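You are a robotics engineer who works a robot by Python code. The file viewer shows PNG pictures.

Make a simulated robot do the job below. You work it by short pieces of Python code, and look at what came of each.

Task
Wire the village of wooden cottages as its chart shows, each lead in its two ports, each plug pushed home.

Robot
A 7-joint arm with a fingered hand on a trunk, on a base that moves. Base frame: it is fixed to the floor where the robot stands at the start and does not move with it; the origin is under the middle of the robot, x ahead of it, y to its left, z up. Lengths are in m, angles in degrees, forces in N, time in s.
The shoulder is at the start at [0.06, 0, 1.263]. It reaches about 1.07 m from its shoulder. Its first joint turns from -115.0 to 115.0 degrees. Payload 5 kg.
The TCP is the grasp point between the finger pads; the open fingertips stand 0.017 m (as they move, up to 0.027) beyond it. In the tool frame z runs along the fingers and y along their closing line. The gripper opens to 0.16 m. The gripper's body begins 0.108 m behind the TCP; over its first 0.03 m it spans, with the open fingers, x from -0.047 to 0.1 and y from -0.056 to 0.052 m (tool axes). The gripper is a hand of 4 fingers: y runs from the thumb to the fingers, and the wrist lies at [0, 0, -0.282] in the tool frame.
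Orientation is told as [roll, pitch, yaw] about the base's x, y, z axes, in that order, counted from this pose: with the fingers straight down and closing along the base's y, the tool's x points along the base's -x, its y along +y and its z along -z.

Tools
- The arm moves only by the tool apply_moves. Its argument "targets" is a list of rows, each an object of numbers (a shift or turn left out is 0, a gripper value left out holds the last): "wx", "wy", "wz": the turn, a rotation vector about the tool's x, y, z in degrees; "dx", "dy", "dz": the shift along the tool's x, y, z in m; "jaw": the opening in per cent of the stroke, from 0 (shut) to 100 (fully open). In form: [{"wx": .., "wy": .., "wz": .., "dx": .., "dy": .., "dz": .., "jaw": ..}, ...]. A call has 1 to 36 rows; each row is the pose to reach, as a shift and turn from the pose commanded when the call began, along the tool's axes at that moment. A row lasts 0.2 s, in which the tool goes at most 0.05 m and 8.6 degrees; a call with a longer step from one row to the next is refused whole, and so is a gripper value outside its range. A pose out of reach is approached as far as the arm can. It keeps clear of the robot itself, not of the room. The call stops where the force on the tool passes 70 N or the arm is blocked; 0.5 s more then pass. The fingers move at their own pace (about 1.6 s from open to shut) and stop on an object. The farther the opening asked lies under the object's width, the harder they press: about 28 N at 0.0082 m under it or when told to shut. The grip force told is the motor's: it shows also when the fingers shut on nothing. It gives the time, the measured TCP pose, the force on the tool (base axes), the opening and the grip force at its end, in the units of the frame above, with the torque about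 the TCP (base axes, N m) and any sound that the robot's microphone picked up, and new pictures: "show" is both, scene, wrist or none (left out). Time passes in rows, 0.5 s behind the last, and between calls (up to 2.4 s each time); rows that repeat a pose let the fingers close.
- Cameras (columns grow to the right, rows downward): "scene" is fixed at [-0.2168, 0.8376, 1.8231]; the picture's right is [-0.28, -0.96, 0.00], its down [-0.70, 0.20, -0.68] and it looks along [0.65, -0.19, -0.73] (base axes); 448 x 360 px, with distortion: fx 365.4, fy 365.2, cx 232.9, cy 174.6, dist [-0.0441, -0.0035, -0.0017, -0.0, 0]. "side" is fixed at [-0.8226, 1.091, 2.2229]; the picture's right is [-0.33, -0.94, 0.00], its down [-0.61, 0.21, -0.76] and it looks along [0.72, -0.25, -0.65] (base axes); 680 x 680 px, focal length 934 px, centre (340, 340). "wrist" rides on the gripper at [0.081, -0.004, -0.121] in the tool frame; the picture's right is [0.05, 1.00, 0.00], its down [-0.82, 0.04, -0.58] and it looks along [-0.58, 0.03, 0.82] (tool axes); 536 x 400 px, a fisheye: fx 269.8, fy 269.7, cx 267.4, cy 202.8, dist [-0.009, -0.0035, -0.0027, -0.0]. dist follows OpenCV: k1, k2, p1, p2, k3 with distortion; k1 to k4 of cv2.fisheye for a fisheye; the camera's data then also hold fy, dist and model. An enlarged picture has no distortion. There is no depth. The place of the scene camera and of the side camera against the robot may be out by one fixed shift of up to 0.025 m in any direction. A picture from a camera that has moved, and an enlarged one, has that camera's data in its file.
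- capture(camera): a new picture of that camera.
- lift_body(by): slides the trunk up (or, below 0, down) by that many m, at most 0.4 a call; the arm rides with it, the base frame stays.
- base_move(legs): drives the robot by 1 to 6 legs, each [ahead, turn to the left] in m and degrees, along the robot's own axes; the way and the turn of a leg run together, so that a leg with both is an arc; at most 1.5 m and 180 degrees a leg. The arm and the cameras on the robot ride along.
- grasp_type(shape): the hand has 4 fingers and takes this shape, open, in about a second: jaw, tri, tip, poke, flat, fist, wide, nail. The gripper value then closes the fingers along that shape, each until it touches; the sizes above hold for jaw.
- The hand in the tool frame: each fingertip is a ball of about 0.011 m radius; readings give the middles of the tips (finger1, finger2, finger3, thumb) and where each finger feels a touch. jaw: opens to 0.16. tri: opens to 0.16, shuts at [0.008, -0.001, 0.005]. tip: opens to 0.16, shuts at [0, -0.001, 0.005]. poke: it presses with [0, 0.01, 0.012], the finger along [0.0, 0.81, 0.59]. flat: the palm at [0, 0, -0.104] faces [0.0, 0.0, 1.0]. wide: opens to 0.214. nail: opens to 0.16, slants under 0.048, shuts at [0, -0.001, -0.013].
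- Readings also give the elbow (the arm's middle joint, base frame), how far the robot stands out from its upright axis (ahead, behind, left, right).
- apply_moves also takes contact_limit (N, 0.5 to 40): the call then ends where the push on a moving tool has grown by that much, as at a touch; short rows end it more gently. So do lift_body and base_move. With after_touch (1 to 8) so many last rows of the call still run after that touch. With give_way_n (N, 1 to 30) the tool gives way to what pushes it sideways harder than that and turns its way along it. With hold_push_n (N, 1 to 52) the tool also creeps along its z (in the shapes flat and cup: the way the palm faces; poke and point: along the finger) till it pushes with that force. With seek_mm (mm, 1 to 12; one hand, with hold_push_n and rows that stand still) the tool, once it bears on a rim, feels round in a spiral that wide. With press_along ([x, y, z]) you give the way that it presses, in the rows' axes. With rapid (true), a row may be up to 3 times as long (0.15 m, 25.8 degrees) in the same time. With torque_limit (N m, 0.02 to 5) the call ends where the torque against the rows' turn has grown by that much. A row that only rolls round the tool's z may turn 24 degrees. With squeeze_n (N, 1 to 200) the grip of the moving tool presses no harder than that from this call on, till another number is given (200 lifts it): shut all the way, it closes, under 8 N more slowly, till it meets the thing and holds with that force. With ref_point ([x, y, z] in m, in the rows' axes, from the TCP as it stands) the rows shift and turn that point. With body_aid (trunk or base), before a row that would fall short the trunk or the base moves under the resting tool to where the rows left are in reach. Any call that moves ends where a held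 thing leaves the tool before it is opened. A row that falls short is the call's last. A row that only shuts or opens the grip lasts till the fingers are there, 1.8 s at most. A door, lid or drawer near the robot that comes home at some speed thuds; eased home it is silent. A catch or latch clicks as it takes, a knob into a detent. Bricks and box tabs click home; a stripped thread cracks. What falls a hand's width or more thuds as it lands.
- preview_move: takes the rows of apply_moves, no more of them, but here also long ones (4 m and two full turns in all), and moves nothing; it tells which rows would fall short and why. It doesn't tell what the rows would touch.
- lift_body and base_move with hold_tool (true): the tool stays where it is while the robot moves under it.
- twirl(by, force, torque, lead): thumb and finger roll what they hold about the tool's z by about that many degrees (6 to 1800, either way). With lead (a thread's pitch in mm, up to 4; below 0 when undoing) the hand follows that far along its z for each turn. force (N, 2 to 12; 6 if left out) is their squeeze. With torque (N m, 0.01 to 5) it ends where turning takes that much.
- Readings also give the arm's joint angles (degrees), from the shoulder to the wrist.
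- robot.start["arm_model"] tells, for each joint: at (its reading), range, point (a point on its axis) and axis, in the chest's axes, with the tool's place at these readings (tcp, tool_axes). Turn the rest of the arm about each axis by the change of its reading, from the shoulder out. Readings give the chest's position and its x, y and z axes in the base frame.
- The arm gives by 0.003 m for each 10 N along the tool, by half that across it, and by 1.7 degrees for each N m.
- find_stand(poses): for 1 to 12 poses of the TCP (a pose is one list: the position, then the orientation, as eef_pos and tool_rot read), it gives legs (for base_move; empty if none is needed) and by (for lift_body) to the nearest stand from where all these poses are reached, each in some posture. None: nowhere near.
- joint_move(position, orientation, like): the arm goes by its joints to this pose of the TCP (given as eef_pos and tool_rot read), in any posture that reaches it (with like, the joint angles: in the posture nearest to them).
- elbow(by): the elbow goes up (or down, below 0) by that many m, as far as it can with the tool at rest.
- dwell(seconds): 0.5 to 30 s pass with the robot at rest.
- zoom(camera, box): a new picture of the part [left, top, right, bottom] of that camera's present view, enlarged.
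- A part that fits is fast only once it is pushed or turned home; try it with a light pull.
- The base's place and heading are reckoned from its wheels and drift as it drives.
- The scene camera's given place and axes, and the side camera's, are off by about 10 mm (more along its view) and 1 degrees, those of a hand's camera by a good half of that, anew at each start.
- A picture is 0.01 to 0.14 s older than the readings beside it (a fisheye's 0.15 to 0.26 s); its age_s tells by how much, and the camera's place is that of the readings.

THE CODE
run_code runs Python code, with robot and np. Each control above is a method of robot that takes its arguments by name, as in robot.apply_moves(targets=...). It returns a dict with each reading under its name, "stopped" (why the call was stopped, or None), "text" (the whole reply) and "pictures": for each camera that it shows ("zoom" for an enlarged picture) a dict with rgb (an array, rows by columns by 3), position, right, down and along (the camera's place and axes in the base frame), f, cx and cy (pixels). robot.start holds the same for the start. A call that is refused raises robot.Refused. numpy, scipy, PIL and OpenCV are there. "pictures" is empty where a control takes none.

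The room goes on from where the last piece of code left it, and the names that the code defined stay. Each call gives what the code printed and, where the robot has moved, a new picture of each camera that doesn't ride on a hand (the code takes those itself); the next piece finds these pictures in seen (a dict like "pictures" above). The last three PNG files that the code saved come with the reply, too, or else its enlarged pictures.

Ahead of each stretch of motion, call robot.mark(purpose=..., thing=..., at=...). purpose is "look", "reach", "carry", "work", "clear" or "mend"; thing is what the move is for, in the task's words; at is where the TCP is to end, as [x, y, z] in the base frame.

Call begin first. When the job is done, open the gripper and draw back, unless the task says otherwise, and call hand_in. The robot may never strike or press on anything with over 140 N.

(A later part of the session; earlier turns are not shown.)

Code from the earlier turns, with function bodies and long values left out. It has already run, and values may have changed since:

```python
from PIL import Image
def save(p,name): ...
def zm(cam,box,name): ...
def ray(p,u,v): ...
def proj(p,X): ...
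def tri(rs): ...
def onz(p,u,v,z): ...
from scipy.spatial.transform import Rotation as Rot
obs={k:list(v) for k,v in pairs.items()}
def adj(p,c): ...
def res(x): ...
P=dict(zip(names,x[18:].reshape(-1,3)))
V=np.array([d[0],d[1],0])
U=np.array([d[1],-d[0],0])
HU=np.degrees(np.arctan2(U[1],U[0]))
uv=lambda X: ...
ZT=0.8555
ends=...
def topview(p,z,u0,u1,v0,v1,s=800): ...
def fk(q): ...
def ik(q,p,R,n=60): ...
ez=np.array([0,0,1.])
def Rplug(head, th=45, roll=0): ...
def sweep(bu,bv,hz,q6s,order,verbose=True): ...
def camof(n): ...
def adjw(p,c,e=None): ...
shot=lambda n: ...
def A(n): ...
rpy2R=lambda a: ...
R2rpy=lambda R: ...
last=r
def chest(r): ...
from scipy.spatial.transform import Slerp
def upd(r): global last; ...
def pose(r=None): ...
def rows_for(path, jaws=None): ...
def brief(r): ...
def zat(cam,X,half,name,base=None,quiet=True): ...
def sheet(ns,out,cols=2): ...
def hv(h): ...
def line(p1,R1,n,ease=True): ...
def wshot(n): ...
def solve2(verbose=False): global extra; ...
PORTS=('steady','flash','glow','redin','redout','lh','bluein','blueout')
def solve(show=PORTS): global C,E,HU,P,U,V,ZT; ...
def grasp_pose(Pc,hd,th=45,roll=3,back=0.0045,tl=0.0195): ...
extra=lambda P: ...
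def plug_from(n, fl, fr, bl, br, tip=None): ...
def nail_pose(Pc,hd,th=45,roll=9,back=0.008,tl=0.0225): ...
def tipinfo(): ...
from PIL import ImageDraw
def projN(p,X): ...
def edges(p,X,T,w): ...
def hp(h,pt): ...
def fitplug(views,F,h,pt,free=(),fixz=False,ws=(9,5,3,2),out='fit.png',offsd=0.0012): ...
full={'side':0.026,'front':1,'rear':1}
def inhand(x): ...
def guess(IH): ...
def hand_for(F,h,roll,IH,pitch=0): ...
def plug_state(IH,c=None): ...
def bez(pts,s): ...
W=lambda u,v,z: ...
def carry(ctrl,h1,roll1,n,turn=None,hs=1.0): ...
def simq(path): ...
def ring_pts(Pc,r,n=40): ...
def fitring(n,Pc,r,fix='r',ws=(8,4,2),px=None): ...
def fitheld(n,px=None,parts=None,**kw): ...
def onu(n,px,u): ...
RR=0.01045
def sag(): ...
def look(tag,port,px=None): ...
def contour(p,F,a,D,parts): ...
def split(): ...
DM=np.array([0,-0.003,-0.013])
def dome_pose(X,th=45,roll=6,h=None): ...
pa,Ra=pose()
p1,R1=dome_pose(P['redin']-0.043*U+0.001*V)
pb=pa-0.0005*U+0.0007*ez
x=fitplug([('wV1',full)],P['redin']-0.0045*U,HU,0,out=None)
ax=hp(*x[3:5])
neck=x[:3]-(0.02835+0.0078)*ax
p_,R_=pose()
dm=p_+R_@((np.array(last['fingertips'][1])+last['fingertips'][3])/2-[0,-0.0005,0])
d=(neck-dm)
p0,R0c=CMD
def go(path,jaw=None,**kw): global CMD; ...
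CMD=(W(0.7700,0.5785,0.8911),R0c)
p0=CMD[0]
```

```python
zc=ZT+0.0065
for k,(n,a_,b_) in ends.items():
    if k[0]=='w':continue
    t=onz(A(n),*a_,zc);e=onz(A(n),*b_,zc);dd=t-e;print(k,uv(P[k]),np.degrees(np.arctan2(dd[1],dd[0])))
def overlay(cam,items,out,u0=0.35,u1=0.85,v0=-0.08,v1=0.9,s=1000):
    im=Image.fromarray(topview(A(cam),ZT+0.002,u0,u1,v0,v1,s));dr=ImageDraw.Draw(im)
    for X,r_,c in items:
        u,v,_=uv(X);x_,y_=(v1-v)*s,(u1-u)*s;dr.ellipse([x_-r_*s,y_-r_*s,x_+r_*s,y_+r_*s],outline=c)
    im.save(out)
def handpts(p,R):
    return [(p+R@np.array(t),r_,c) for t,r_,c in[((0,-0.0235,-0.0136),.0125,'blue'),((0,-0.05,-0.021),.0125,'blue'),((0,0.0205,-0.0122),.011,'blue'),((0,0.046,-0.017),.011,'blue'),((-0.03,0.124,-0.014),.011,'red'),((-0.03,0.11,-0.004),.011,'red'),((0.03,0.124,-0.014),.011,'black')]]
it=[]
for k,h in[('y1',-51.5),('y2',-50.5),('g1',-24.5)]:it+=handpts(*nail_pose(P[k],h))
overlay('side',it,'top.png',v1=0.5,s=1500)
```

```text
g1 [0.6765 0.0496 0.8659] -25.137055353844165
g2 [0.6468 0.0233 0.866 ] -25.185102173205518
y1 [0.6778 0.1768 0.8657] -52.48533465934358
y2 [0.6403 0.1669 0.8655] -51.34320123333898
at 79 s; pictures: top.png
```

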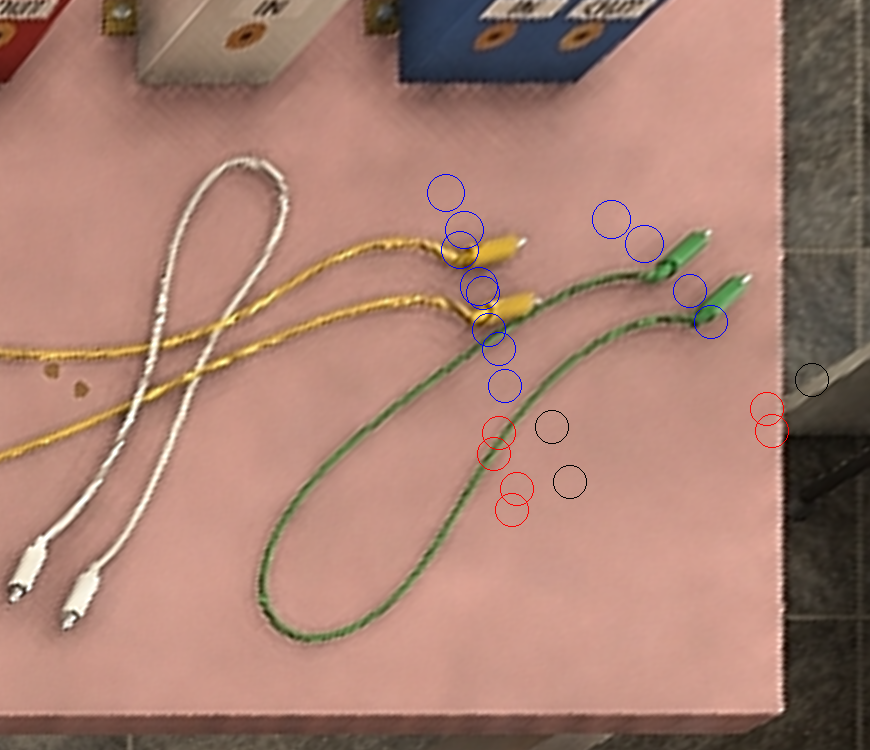

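```python
print('blue apex',uv(onu('blue',(549,22),0.787)),'blue eaveR',uv(onu('blue',(641,66),0.787)),'eaveL',uv(onu('blue',(437,186),0.787)),'blue br',uv(onu('blue',(608,292),0.794)),'box top',uv(onu('box',(556,224),0.794)),uv(onu('box',(163,459),0.794)))
def spheres(idle=0):
    # idle 0: at rest, 1: drawn in by a hard squeeze
    S=[('th',0,-.0235+.007*idle,-.0136,.0125),('th',0,-.05+.007*idle,-.021,.0135),('th',0,-.074+.005*idle,-.058,.018),('th',0,-.06,-.09,.016),
       ('f2',0,.0205-.009*idle,-.012,.011),('f2',0,.046-.009*idle,-.017,.012),('f2',0,.068-.005*idle,-.05,.014),
       ('body',0,0,-.145,.056),('cam',.088,-.006,-.13,.019),('cam',.06,-.006,-.13,.012),('wr',0,0,-.21,.045),('wr',0,0,-.282,.06)]
    a0=np.array([[.124,-.014],[.108,-.037],[.082,-.067],[.045,-.11]]);a1=np.array([[.095,.004],[.094,-.024],[.077,-.060],[.045,-.11]]);a=a0+(a1-a0)*idle
    a=np.vstack([a,(a[1:]+a[:-1])/2])
    for sx,nm in((.03,'idleU'),(-.03,'idleL')):
        for y,z in a:S.append((nm,sx,y,z,.0115))
    return S
def sdbox(q,lo,hi):
    d=np.maximum(np.array(lo)-q,q-np.array(hi));return np.linalg.norm(np.maximum(d,0))+min(d.max(),0)
def sdroof(q,vc,za):
    d=np.array([0.787-q[0],(q[2]-za+0.93*abs(q[1]-vc))/1.366,abs(q[1]-vc)-0.068,za-0.07-q[2]]);return np.linalg.norm(np.maximum(d,0))+min(d.max(),0)
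OBS={'blue':lambda q:sdbox(q,(.7938,.114,0),(.9,.233,1.0)),'blueroof':lambda q:sdroof(q,.1735,1.062),'lh':lambda q:sdbox(q,(.7938,.319,0),(.89,.408,.934)),
'tower':lambda q:max(np.hypot(q[0]-.838,q[1]-.3635)-.038,q[2]-1.1),'red':lambda q:sdbox(q,(.7938,.494,0),(.9,.612,.985)),'redroof':lambda q:sdroof(q,.5525,1.046),
'box':lambda q:sdbox(q,(.7938,.697,0),(.89,.869,.952)),'table':lambda q:q[2]-ZT}
def clear(path,idle=0,top=4,skip=()):
    out={}
    for i,(p,R) in enumerate(path):
        for nm,x_,y_,z_,r_ in spheres(idle):
            q=uv(p+R@np.array([x_,y_,z_]))
            for k,f in OBS.items():
                if k in skip:continue
                d=f(q)-r_
                if d<out.get((nm,k),(9,))[0]:out[(nm,k)]=(d,i)
    print('  clear:',[(k,round(v[0]*1000,1),v[1]) for k,v in sorted(out.items(),key=lambda kv:kv[1][0])[:top]])
def travel(ctrl,R1,n,h0=0.0,h1=1.0,via=None):
    p0,R0_=CMD;ss=np.linspace(0,1,n+1)[1:];ss=0.5*(ss+(3*ss**2-2*ss**3))
    sl=Slerp([0,1],Rot.from_matrix(np.array([R0_,R1])))
    return [(bez([p0]+ctrl,s_),sl(np.clip((s_-h0)/(h1-h0),0,1)).as_matrix()) for s_ in ss]
CMD0=CMD
gp,Rg=nail_pose(P['y1'],-52.3)
rel=[(CMD[0]+0.002*U,CMD[1])]*2
path=travel([CMD[0]-0.035*U+0.06*ez,W(0.66,0.50,0.99),W(0.67,0.22,0.97),gp+0.03*ez],Rg,20,0.12,0.9)
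clear(path,top=6);simq(path);print(max(np.linalg.norm(path[i+1][0]-path[i][0]) for i in range(19)))
print(robot.preview_move(targets=rows_for(path))['text'][:200])
```

```text
blue apex [0.787  0.1736 1.0595] blue eaveR [0.787  0.109  1.0015] eaveL [0.787  0.2435 1.0013] blue br [0.794  0.1155 0.861 ] box top [0.794  0.6951 0.9541] [0.794  0.8708 0.954 ]
  clear: [(('idleU', 'redroof'), np.float64(26.8), 0), (('idleL', 'table'), np.float64(28.4), 0), (('idleU', 'red'), np.float64(29.2), 0), (('th', 'red'), np.float64(30.6), 0), (('f2', 'red'), np.float64(31.0), 0), (('th', 'table'), np.float64(32.8), 0)]
end q [ -5.  73. -17.  84. 130. -39.  46.] min [-34.  59. -24.  84.  36. -41.  46.] max [ -5.  73.  -5. 110. 131. -26.  89.] maxstep [5. 2. 3. 5. 8. 4. 5.]
0.037924991084481365
every row is in reach
fingertips at the last pose, as now bent (base frame): [[0.494, 0.348, 0.931], [0.541, 0.423, 0.906], [0.458, 0.375, 0.892], [0.56, 0.44, 0.904]]
at 79 s; pictures: scene, side
```

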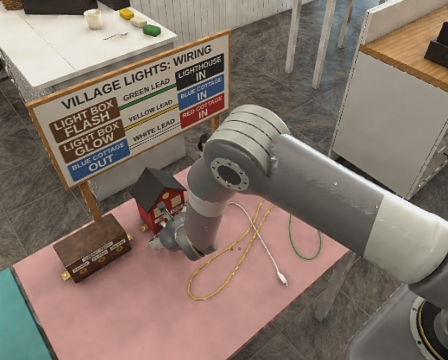

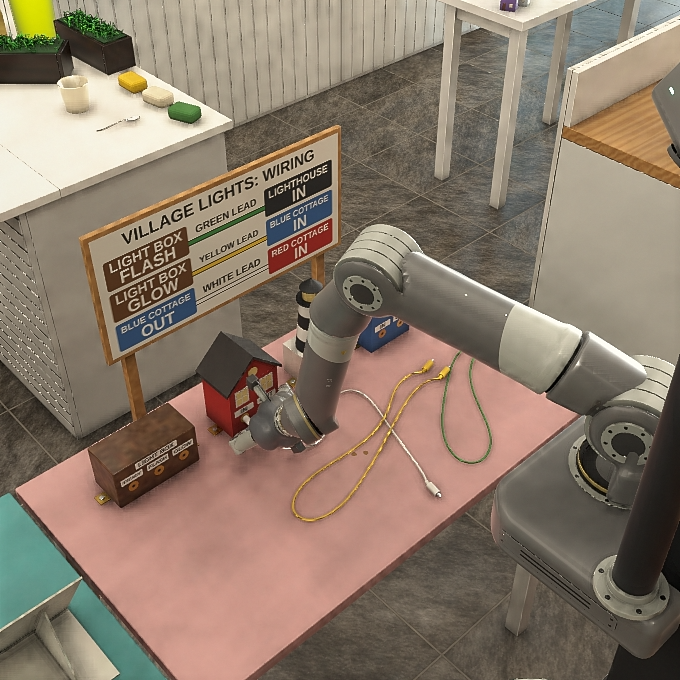

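```python
robot.mark(purpose='reach',thing='first plug of the yellow lead',at=list(map(float,gp)))
r=go(rel+path,jaw=14)
wshot('wY');zat('wrist',P['y1'],75,'wY1','wY');zat('wrist',P['bluein'],40,'wY2','wY');zat('wrist',P['blueout'],40,'wY3','wY')
sheet(['wY','wY1','wY2','wY3'],'sh.png')
```

```text
t 83.3 stop  | uvz [0.674  0.1737 0.896 ] cmd [0.6754 0.1745 0.8994] rot [13.0, 44.1, 136.7] F [ 0.1 -0.5  0.2] open 0.0226 grip 0.1 q [-4.4, 73.2, -16.1, 83.7, 129.4, -40.4, 46.3] heard None
   tips [[0.0301, 0.1233, -0.0145], [-0.0001, 0.0222, -0.0119], [-0.0301, 0.1233, -0.0128], [0.0003, -0.0242, -0.0146]] touch None
at 83 s; pictures: scene, side, wY2.png, wY3.png, sh.png
```

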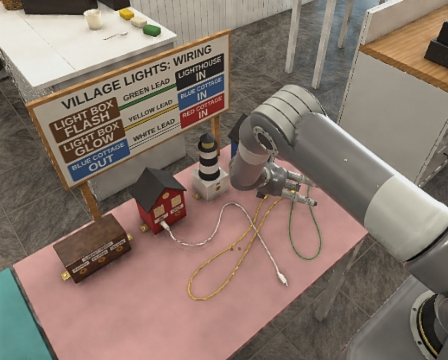

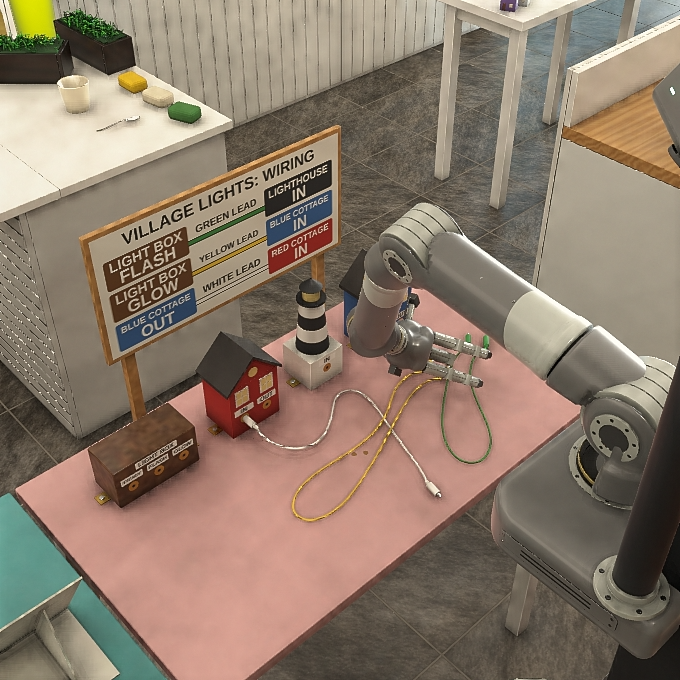

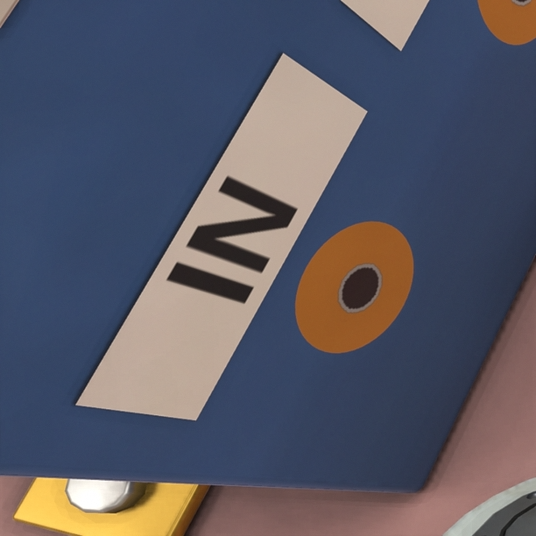

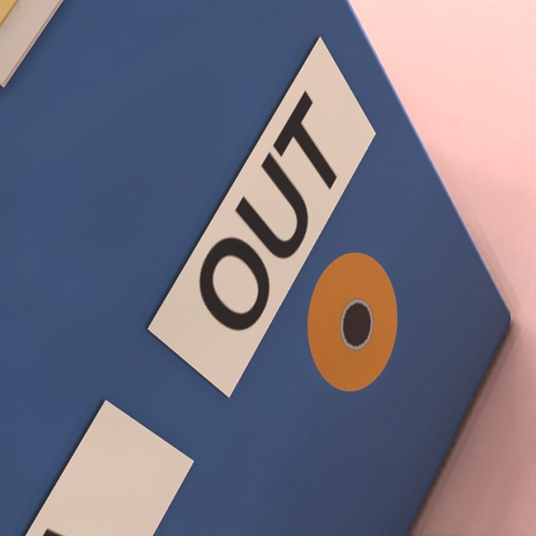

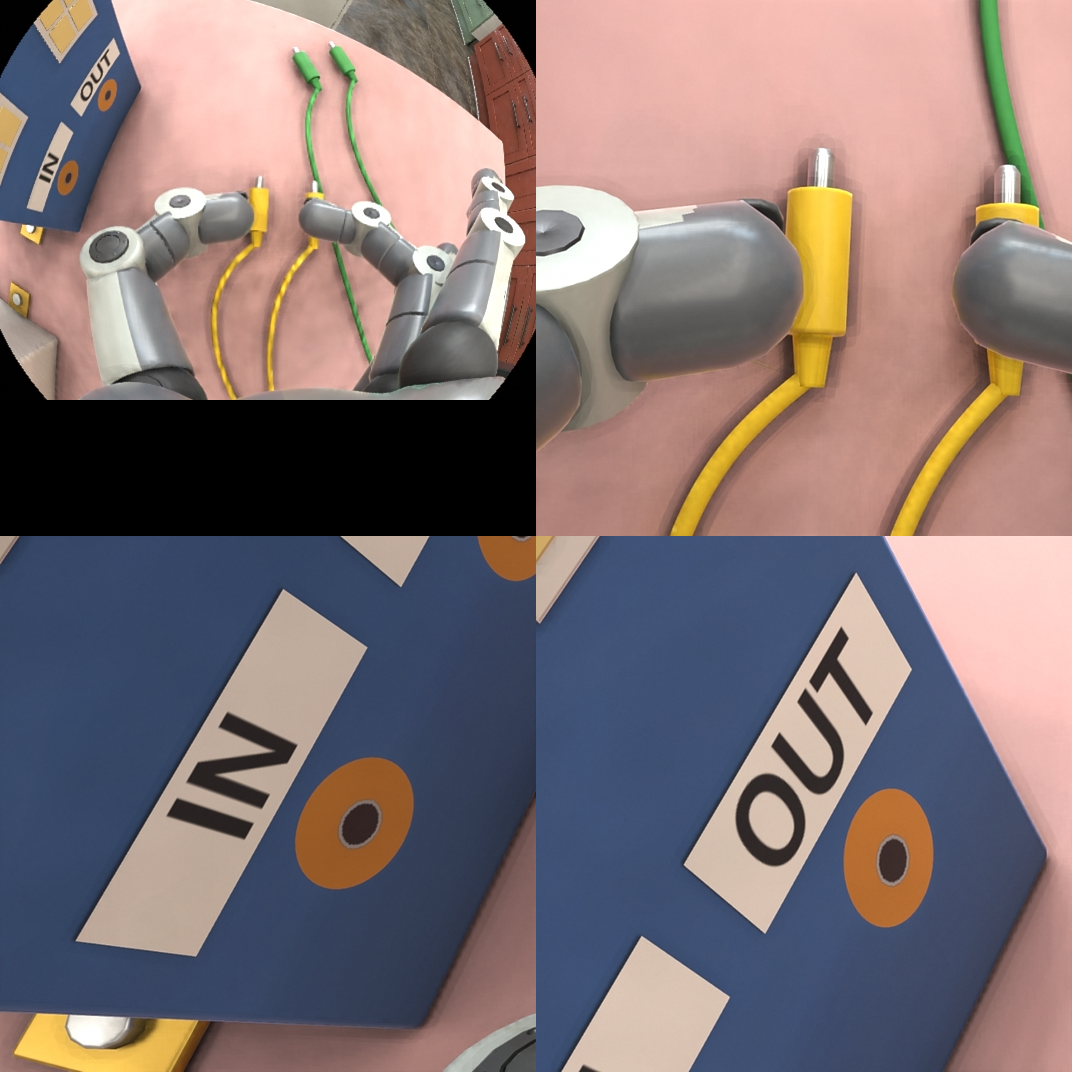

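```python
for n,k,px in[('wY2','bluein',(355,287)),('wY3','blueout',(353,322))]:
    _,_,q=fitring(n,P[k],RR,px=px,fix='d');obs[k].append((n,*q))
obs['y1'].append(('wY1',281.5,262))
solve(PORTS+('y1',))
def rest():
    global CMD
    CMD=(pose()[0],CMD[1])
def flat(n,px,h,parts):
    x=fitplug([(n,parts)],onz(A(n),*px,ZT+0.00645),h,0,fixz=True,ws=(10,6,3,2))
    return x[:3]-0.0142*hv(x[3]),x[3]
Y1,hy=flat('wY1',(284,190),-52.3,{'segs':[(0.001,0.008,(1,-1)),(0.022,0.027,(1,-1))],'front':1,'rear':1});print(uv(Y1),hy)
```

```text
wY2 ring [0.7909 0.2001 0.8963] r 0.0104 px [359.03 287.73] cost 1.3
wY3 ring [0.791  0.1445 0.8963] r 0.01042 px [355.51 324.2 ] cost 1.1
cost 22.2 HU 22.59 ZT 0.8594 wrist [-0.0041 -0.0027 -0.0012] [ 0.4324 -0.3543  0.0629]
steady [0.7914 0.843  0.8986] [1.4 1.1 1.3] [(0.0, 0.0), (-0.1, -0.1)]
flash [0.7912 0.7868 0.8986] [1.  1.  1.1] [(0.2, 0.1), (0.6, 0.4), (0.2, -0.0)]
glow [0.7912 0.7306 0.8987] [0.9 0.9 1.1] [(0.2, 0.2), (0.3, 0.1), (0.1, -0.0)]
redin [0.7912 0.5845 0.8984] [0.7 0.7 1. ] [(-0.3, -0.1), (0.1, 0.2), (-0.0, 0.1)]
redout [0.7912 0.5284 0.8985] [0.7 0.6 1. ] [(0.2, -0.2), (0.0, -0.4), (0.1, -0.1)]
lh [0.7911 0.3662 0.8985] [0.8 0.6 1. ] [(-0.2, 0.1), (0.0, -0.2), (-0.0, -0.1)]
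bluein [0.7912 0.2038 0.8976] [1.  0.8 1.1] [(0.4, 0.6), (-0.3, -0.2), (-0.2, 0.1)]
blueout [0.7914 0.1478 0.8977] [1.4 0.9 1.5] [(0.3, 0.4), (-0.4, 0.4), (-0.1, -0.1)]
y1 [0.6757 0.1789 0.8648] [0.8 0.8 1.1] [(-0.3, 0.4), (2.7, -0.3), (1.1, 0.0)]
fit [0.56379, 0.41357, 0.86367, -53.14132, 0.00338] sd [0.     0.0001 0.0003 0.1404 0.0999] cost 9.4 53
[0.6759 0.1791 0.8637] -53.14131521243022
at 83 s; pictures: fit.png
```

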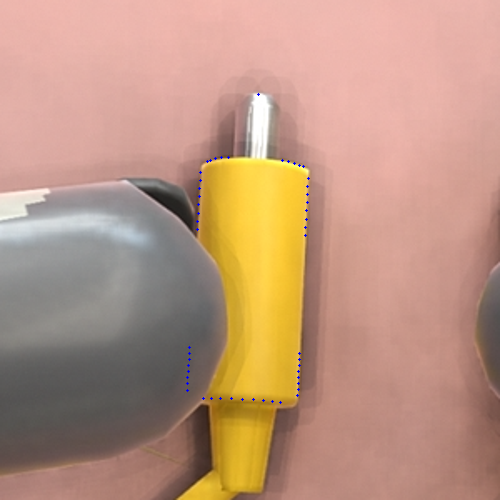

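```python
def mkobs():
    global OBS
    uf=np.mean([P[k]@U for k in PORTS]);vb=(P['bluein']+P['blueout'])@V/2;vr=(P['redin']+P['redout'])@V/2;vl=P['lh']@V;vx=P['flash']@V
    def roof(q,vc,za):
        d=np.array([uf-0.007-q[0],(q[2]-za+0.9*abs(q[1]-vc))/1.345,abs(q[1]-vc)-0.069,za-0.07-q[2]]);return np.linalg.norm(np.maximum(d,0))+min(d.max(),0)
    OBS={'blue':lambda q:sdbox(q,(uf,vb-.059,0),(.9,vb+.059,1.0)),'blueroof':lambda q:roof(q,vb,1.061),'lh':lambda q:sdbox(q,(uf,vl-.045,0),(.89,vl+.045,.934)),
    'tower':lambda q:max(np.hypot(q[0]-uf-.044,q[1]-vl)-.038,q[2]-1.1),'red':lambda q:sdbox(q,(uf,vr-.059,0),(.9,vr+.059,.985)),'redroof':lambda q:roof(q,vr,1.046),
    'box':lambda q:sdbox(q,(uf,vx-.088,0),(.89,vx+.088,.954)),'table':lambda q:q[2]-ZT}
mkobs()
def descend(Pc,h,roll=9,back=0.0085,tl=0.025,th=45):
    global gp,Rg
    rest();gp,Rg=nail_pose(Pc,h,th=th,roll=roll,back=back,tl=tl)
    h0=(CMD[0]-gp)[2]
    hs=[x for x in(0.04,0.025,0.014) if x<h0-0.006]
    r=go([(gp+x*ez,Rg) for x in hs+[0.008,0.004,0.001,-0.002,-0.005,-0.008]],jaw=14,contact_limit=4);tipinfo()
    print('over planned',round(pose()[0][2]-gp[2],4));return r
r=descend(Y1,hy)
wshot('wZ');zat('wrist',Y1,75,'wZ1','wZ')
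```

```text
t 85.7 stop stopped in row 7: the force on the tool changed by as much a | uvz [0.6761 0.178  0.868 ] cmd [0.6758 0.1779 0.8612] rot [12.9, 44.2, 135.6] F [-0.2  0.8  1.9] open 0.0227 grip 0.1 q [-3.6, 77.4, -15.2, 79.1, 130.8, -41.8, 47.0] heard None
   tips [[0.0301, 0.1233, -0.0145], [-0.0001, 0.0222, -0.0119], [-0.0301, 0.1233, -0.0128], [0.0003, -0.0242, -0.0146]] touch [None, None, None, [-0.0074, -0.0247, -0.0027]]
 tips z-ZT [np.float64(0.0594), np.float64(0.0204), np.float64(0.0163), np.float64(0.0151)]
 touch z-ZT [None, None, None, np.float64(0.0014)]
over planned -0.0012
at 86 s; pictures: scene, side, wZ.png, wZ1.png
```

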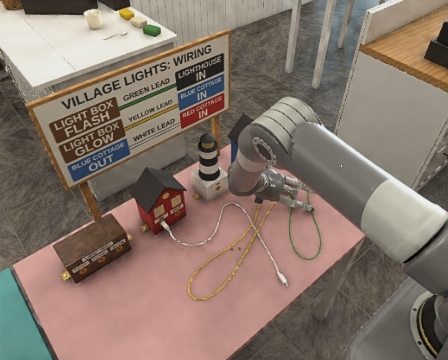

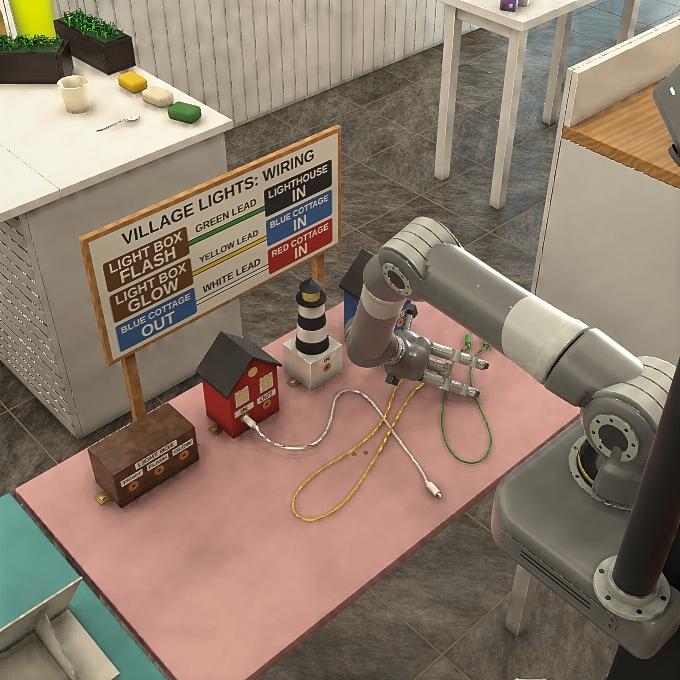

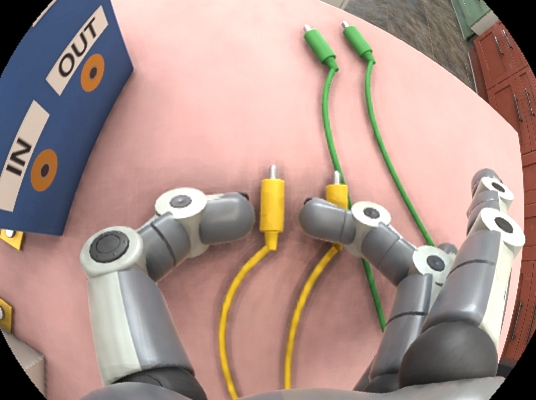

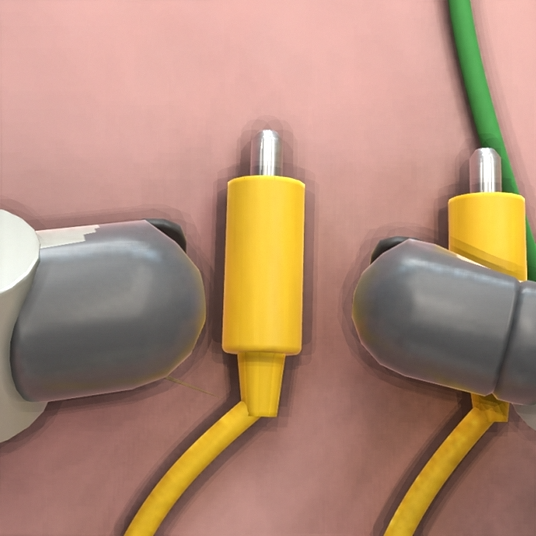

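```python
IH0=(np.array([0.0070,-0.0015,0.0100]),np.array([0.7865,-0.0,0.6176]))
def close_on(dz=0.0022,droll=-0.6):
    p,R=CMD;piv=p+R@np.array([-0.0074,-0.0247,-0.0027]);a=R@np.array([np.sqrt(.5),0,np.sqrt(.5)])
    Rr=Rot.from_rotvec(-a*np.radians(droll)).as_matrix();c=(piv+Rr@(p-piv)-dz*ez,Rr@R)
    r=go([c]*3,jaw=[14,0,0],squeeze_n=5);tipinfo()
    return 0.003<r['opening']<0.011
ok=close_on()
def lift_carry(ctrl,h1,roll1,n,**kw):
    global CMD
    c0=CMD;lift=[(c0[0]+h*ez,c0[1]) for h in(0.005,0.012,0.021,0.031)]
    CMD=lift[-1];path=lift+carry(ctrl,h1,roll1,n,**kw);CMD=c0
    return path
IH=IH0
tgt=P['glow']-0.04*U
path=lift_carry([W(0.675,0.19,0.99),W(0.62,0.45,1.0),W(0.66,0.73,0.96),tgt],HU,6,24,hs=0.85)
clear(path[4:],0.6);simq(path);print(max(np.linalg.norm(path[i+1][0]-path[i][0]) for i in range(len(path)-1)))
if ok:
    robot.mark(purpose='carry',thing='yellow lead plug to light box GLOW',at=list(map(float,path[-1][0])))
    r=go(path);tipinfo()
wshot('wa');zat('wrist',guess(IH)[0]-0.008*U,55,'wa1','wa');zat('wrist',P['glow'],45,'wa2','wa');zat('side',P['glow']-0.02*U,35,'hand')
sheet(['wa','wa1','wa2'],'sh.png',3)
```

```text
t 87.5 stop  | uvz [0.6741 0.1791 0.8671] cmd [0.6757 0.1779 0.8655] rot [13.4, 44.0, 136.0] F [-1.1  0.5  3.7] open 0.0041 grip 4.7 q [-3.5, 77.5, -15.0, 79.0, 131.0, -42.2, 46.7] heard None
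   tips [[0.0293, 0.1098, -0.0035], [-0.0003, 0.0114, -0.0108], [-0.0299, 0.1174, -0.0077], [-0.0012, -0.0171, -0.014]] touch [None, [-0.0018, 0.0048, -0.0037], None, [-0.0032, -0.0099, -0.003]]
 tips z-ZT [np.float64(0.0488), np.float64(0.0169), np.float64(0.0119), np.float64(0.0138)]
 touch z-ZT [None, np.float64(0.0098), None, np.float64(0.0059)]
  clear: [(('idleU', 'red'), np.float64(20.3), 23), (('idleL', 'table'), np.float64(26.7), 23), (('idleU', 'redroof'), np.float64(33.2), 23), (('th', 'blue'), np.float64(37.3), 0)]
end q [-51.  71. -26.  88.  78.  -7.  60.] min [-51.  54. -30.  80.  63. -41.  47.] max [ -4.  77. -15. 118. 130.  -7.  83.] maxstep [5. 3. 3. 4. 9. 4. 8.]
0.04179315562228447
t 93.6 stop  | uvz [0.7401 0.7308 0.9017] cmd [0.7395 0.7295 0.9024] rot [7.1, 37.4, -153.3] F [-0.1  0.2 -0.5] open 0.0031 grip 2.5 q [-48.2, 70.3, -22.3, 87.7, 83.6, -9.6, 52.7] heard None
   tips [[0.0299, 0.1094, -0.0026], [-0.0002, 0.0117, -0.0114], [-0.0298, 0.1158, -0.0073], [-0.0001, -0.0172, -0.0128]] touch [None, [-0.0022, 0.0035, -0.0016], None, [-0.0016, -0.0089, -0.0019]]
 tips z-ZT [np.float64(0.0732), np.float64(0.0523), np.float64(0.0413), np.float64(0.0506)]
 touch z-ZT [None, np.float64(0.0426), None, np.float64(0.0419)]
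at 94 s; pictures: scene, side, wa2.png, hand.png, sh.png
```

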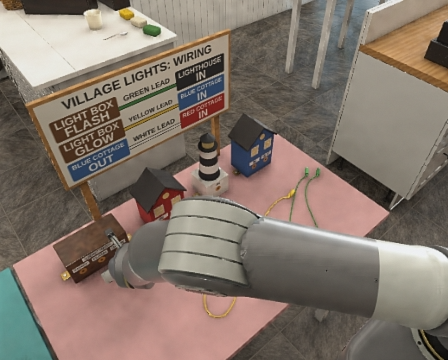

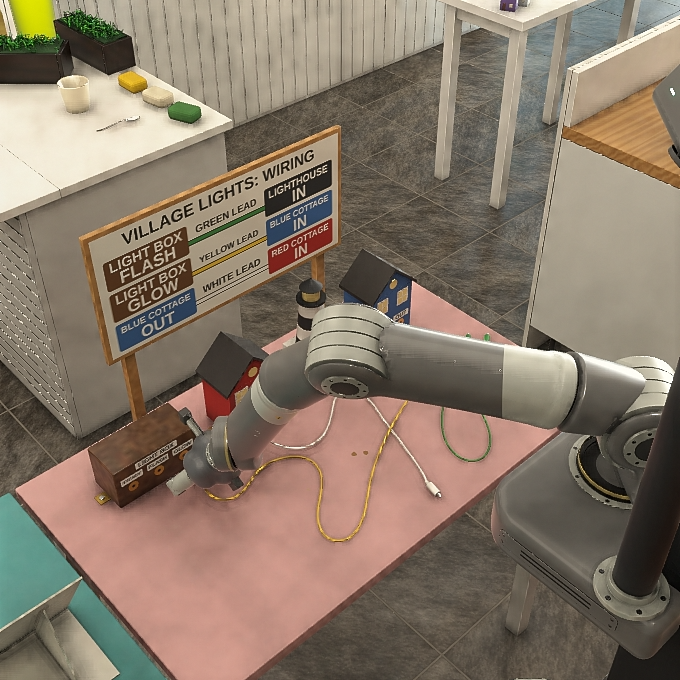

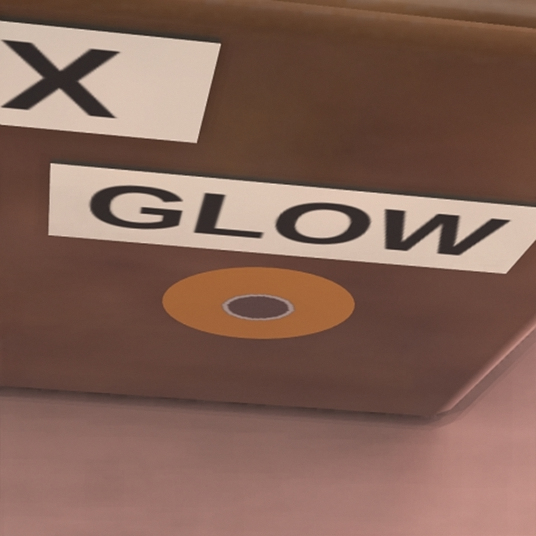

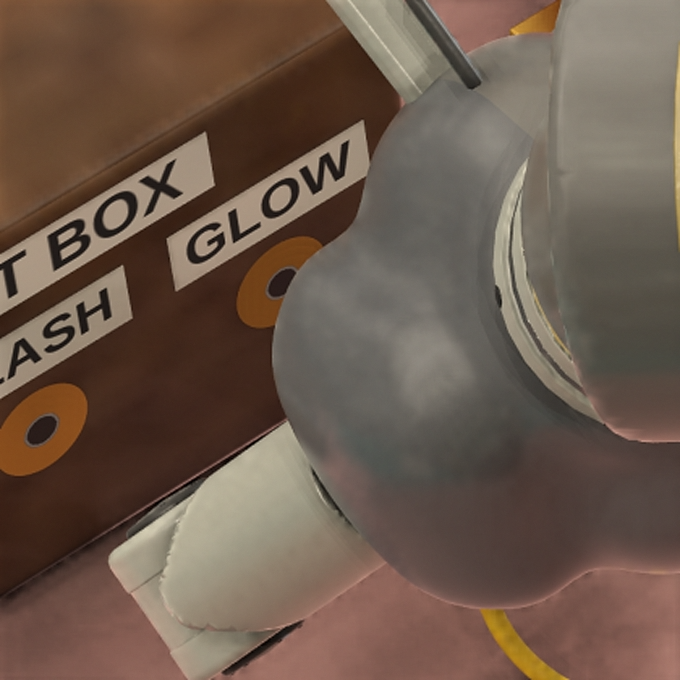

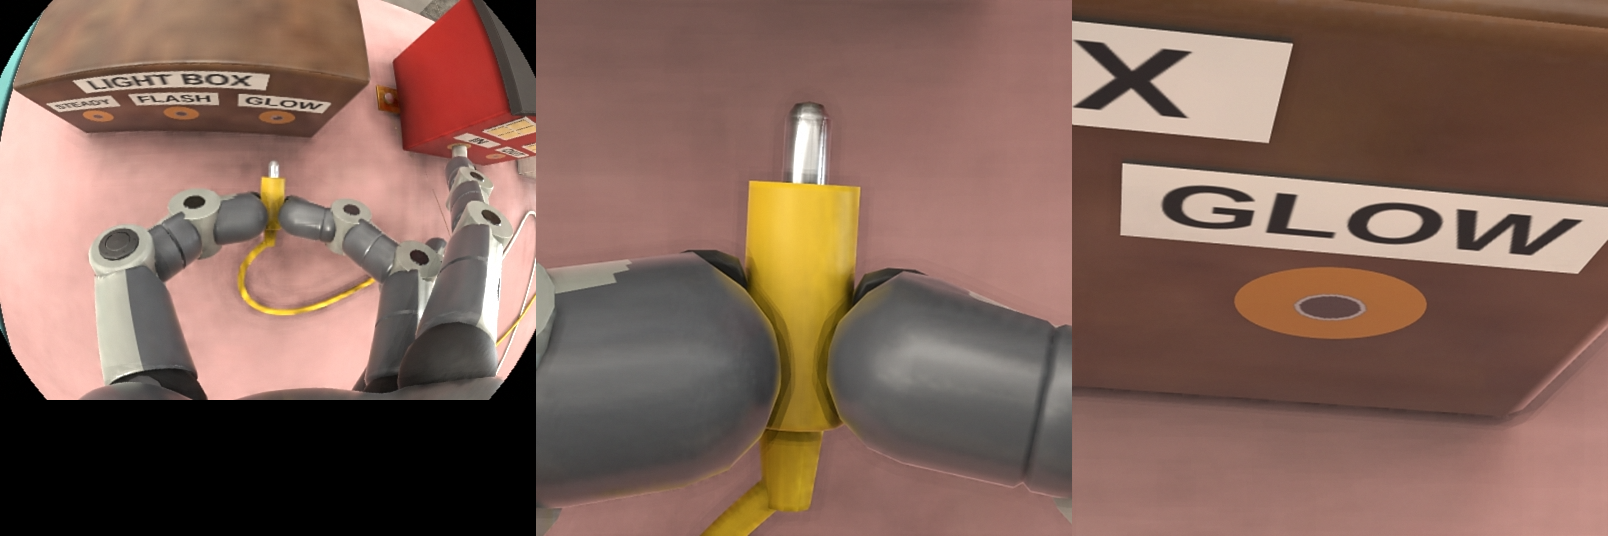

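```python
x=fitheld('wa1',(268.5,184));IH=inhand(x);print(uv(x[:3]),x[3]-HU)
Pr,_,px=fitring('wa2',P['glow'],RR,px=(259,303));print('BA',uv(P['glow']))
zat('wrist',P['flash'],45,'wa3','wa');fitring('wa3',P['flash'],RR,px=tuple(proj(A('wa3'),P['flash']+Pr-P['glow'])))
```

```text
fit [0.41473, 0.96575, 0.90033, 22.41606, 8.3828] sd [0.     0.0001 0.0003 0.2395 0.9424] cost 3.2 39
in hand: front [ 0.0101 -0.0018  0.0093] axis [0.8723 0.0136 0.4888] tilt 29.3 yaw 0.8
[0.7538 0.7324 0.9003] -0.1704245546430414
wa2 ring [0.7897 0.731  0.8981] r 0.01045 px [258.28 305.45] cost 3.8
BA [0.7912 0.7306 0.8987]
wa3 ring [0.7896 0.787  0.8981] r 0.01045 px [298.82 315.5 ] cost 4.7
at 94 s; pictures: fit.png, wa3.png
```

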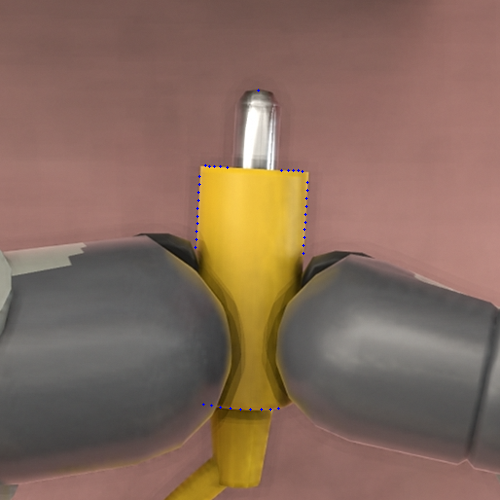

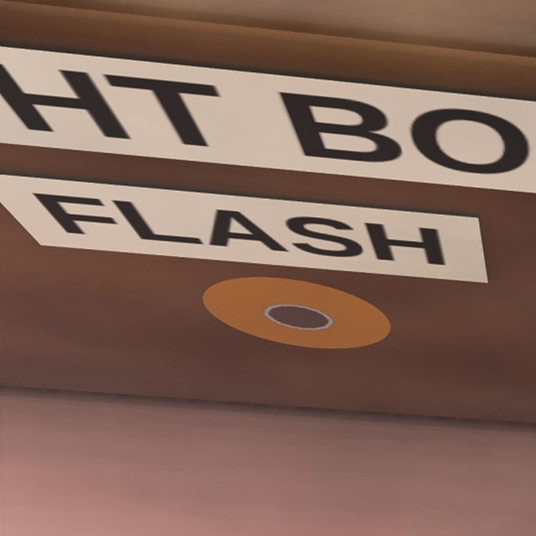

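```python
rest()
for roll in(3,6,9):
    print(roll);clear([hand_for(Pr-g*U,HU,roll,IH) for g in(0.01,0.005,0,-0.004)],1,top=5)
path=line(*hand_for(Pr-0.0135*U,HU,6,IH),6);simq(path+[hand_for(Pr,HU,6,IH)])
print(robot.preview_move(targets=rows_for(path))['text'][:150])
```

```text
3
  clear: [(('th', 'box'), np.float64(5.3), 3), (('f2', 'box'), np.float64(5.7), 3), (('idleU', 'red'), np.float64(8.4), 1), (('idleU', 'redroof'), np.float64(16.9), 3), (('idleL', 'table'), np.float64(17.4), 0)]
6
  clear: [(('th', 'box'), np.float64(5.3), 3), (('f2', 'box'), np.float64(5.7), 3), (('idleU', 'red'), np.float64(9.5), 0), (('idleU', 'redroof'), np.float64(16.9), 3), (('idleL', 'table'), np.float64(22.5), 0)]
9
  clear: [(('th', 'box'), np.float64(5.3), 3), (('f2', 'box'), np.float64(5.7), 3), (('idleU', 'red'), np.float64(10.9), 2), (('idleU', 'redroof'), np.float64(18.4), 1), (('idleL', 'red'), np.float64(26.5), 3)]
end q [-25.  70.   5.  75. 121. -27.  -0.] min [-49.  68. -24.  75.  92. -27.  -0.] max [-25.  71.   5.  87. 121.  -8.  44.] maxstep [ 6.  1.  7.  3. 11.  5. 14.]
every row is in reach
fingertips at the last pose, as now bent (base frame): [[0.49, 0.878, 0.929], [0.424, 0.954, 0.912], [0.444, 0.847, 0.905], [0.4
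at 94 s; pictures: scene, side
```

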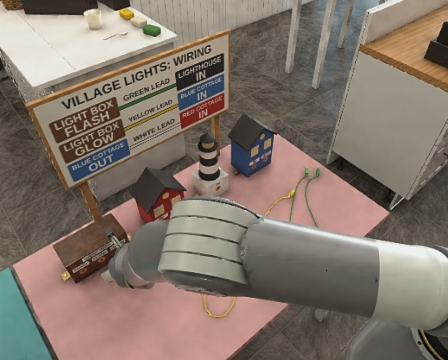

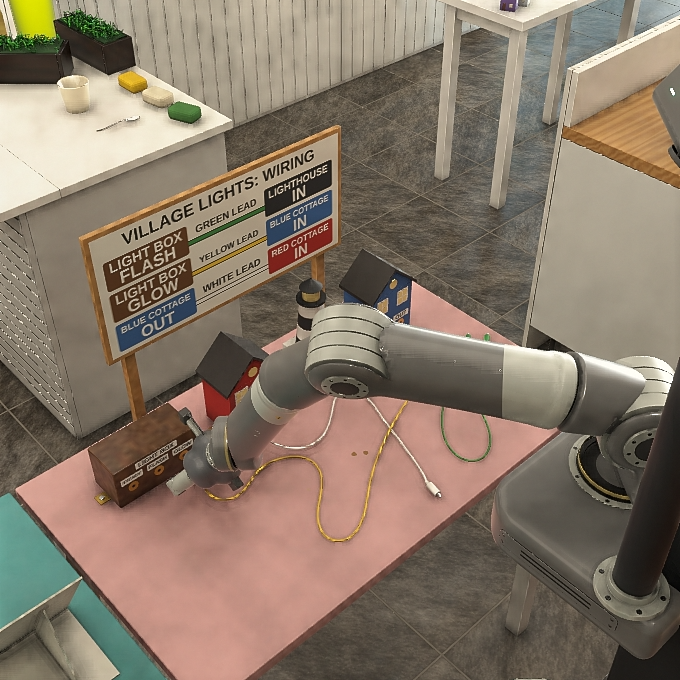

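```python
ROLL=10
path=line(*hand_for(Pr-0.0135*U,HU,ROLL,IH),7)
r=go(path);tipinfo()
def look(tag,port):
    global IH,Pr
    wshot(tag);F=guess(IH)[0]
    zat('wrist',F-0.004*U,58,tag+'1',tag)
    x=fitheld(tag+'1',None,out=None);IH=inhand(x)
    print(' plug front',uv(x[:3]),'head',round(x[3]-HU,1),'pitch',round(x[4],1),'| tip',uv(x[:3]+0.0094*hp(*x[3:5])),'port px',proj(A(tag+'1'),port).round(1))
    sheet([tag+'1','_'+tag+'1'],'sh.png');return x
x=look('wb',Pr)
```

```text
t 95.4 stop  | uvz [0.7594 0.7301 0.9   ] cmd [0.7628 0.7296 0.9016] rot [11.2, 28.6, -152.7] F [-7.4  0.6 -0.1] open 0.003 grip 4.7 q [-28.4, 70.0, 3.3, 75.4, 123.0, -31.8, 2.5] heard None
   tips [[0.0294, 0.1105, -0.004], [-0.0002, 0.0117, -0.0114], [-0.0305, 0.1151, -0.0056], [-0.0001, -0.0172, -0.0128]] touch [[0.0357, 0.1208, 0.0011], [-0.0025, 0.0042, -0.0013], None, [-0.0014, -0.0086, -0.0017]]
 tips z-ZT [np.float64(0.077), np.float64(0.0523), np.float64(0.0504), np.float64(0.0486)]
 touch z-ZT [np.float64(0.0773), np.float64(0.0412), None, np.float64(0.0399)]
fit [0.43363, 0.97293, 0.89914, 21.70007, 1.5541] sd [0.     0.0001 0.0003 0.2422 0.7658] cost 1.8 39
in hand: front [ 0.0125 -0.0019  0.0076] axis [0.8865 0.0078 0.4628] tilt 27.6 yaw 0.4
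 plug front [0.7741 0.7318 0.8991] head -0.9 pitch 1.6 | tip [0.7834 0.7316 0.8994] port px [276.4 102.6]
at 95 s; pictures: scene, side, wb.png, wb1.png, sh.png
```

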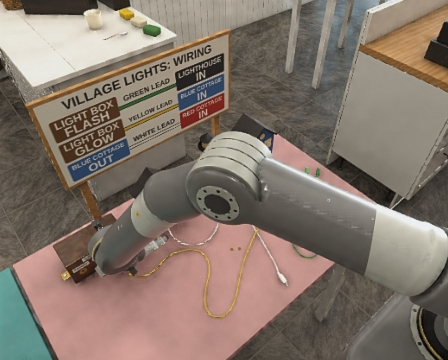

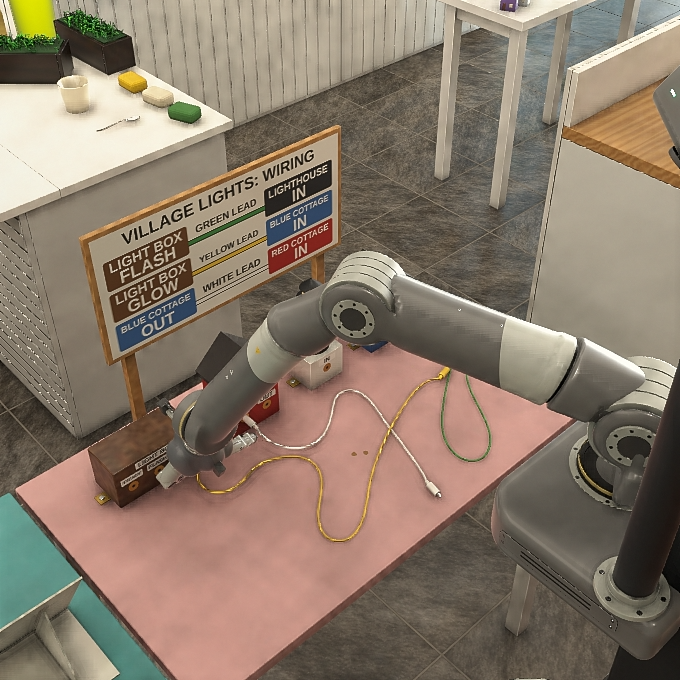

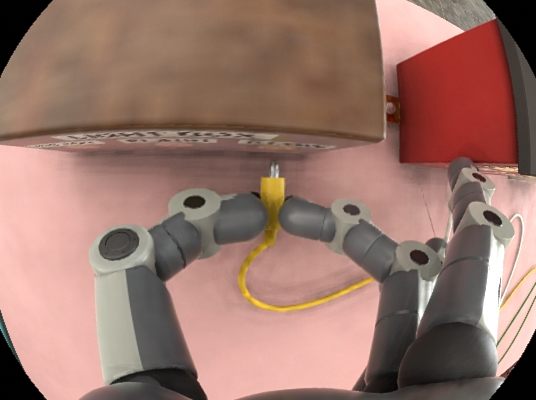

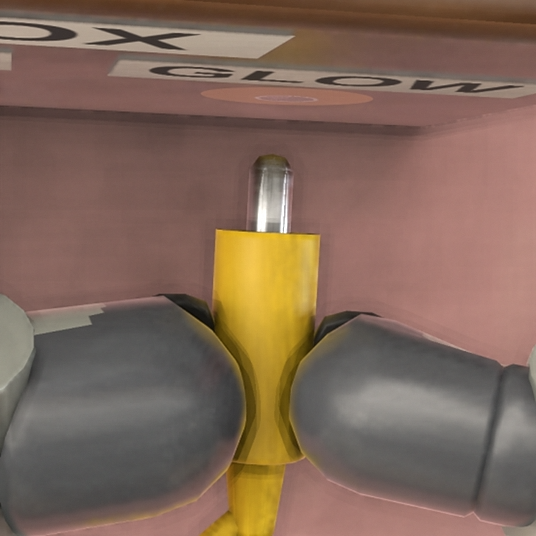

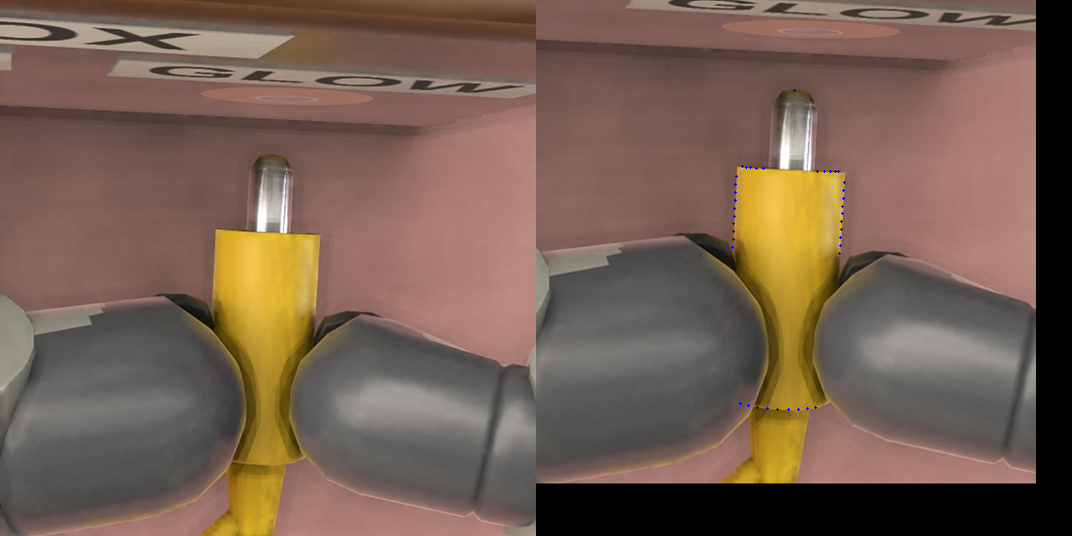

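```python
c=(CMD[0]-0.0035*U,CMD[1])
r=go([c]*4,jaw=0,squeeze_n=28);tipinfo()
x=look('wc',Pr)
```

```text
t 96.3 stop  | uvz [0.7581 0.727  0.9019] cmd [0.7593 0.7296 0.9016] rot [11.6, 28.8, -152.3] F [-5.5 -0.2  1.2] open 0.0 grip 28.2 q [-28.8, 69.6, 2.8, 76.1, 122.4, -31.5, 3.0] heard None
   tips [[0.0305, 0.1084, -0.001], [-0.0002, 0.0117, -0.0114], [-0.0298, 0.0998, 0.004], [-0.0004, -0.0155, -0.0114]] touch [[0.0357, 0.1178, 0.0045], [-0.0028, 0.0051, -0.0006], None, [-0.0016, -0.0095, -0.0014]]
 tips z-ZT [np.float64(0.0771), np.float64(0.0542), np.float64(0.0423), np.float64(0.0493)]
 touch z-ZT [np.float64(0.0766), np.float64(0.0426), None, np.float64(0.0412)]
fit [0.43307, 0.96927, 0.90083, 20.00647, 3.71106] sd [0.     0.0001 0.0004 0.2815 0.8022] cost 4.2 39
in hand: front [ 0.0119 -0.0019  0.0075] axis [0.8978 0.0465 0.438 ] tilt 26.0 yaw 2.7
 plug front [0.7721 0.7286 0.9008] head -2.6 pitch 3.7 | tip [0.7815 0.7282 0.9014] port px [248.6 102.9]
at 96 s; pictures: scene, side, wc.png, wc1.png, sh.png
```

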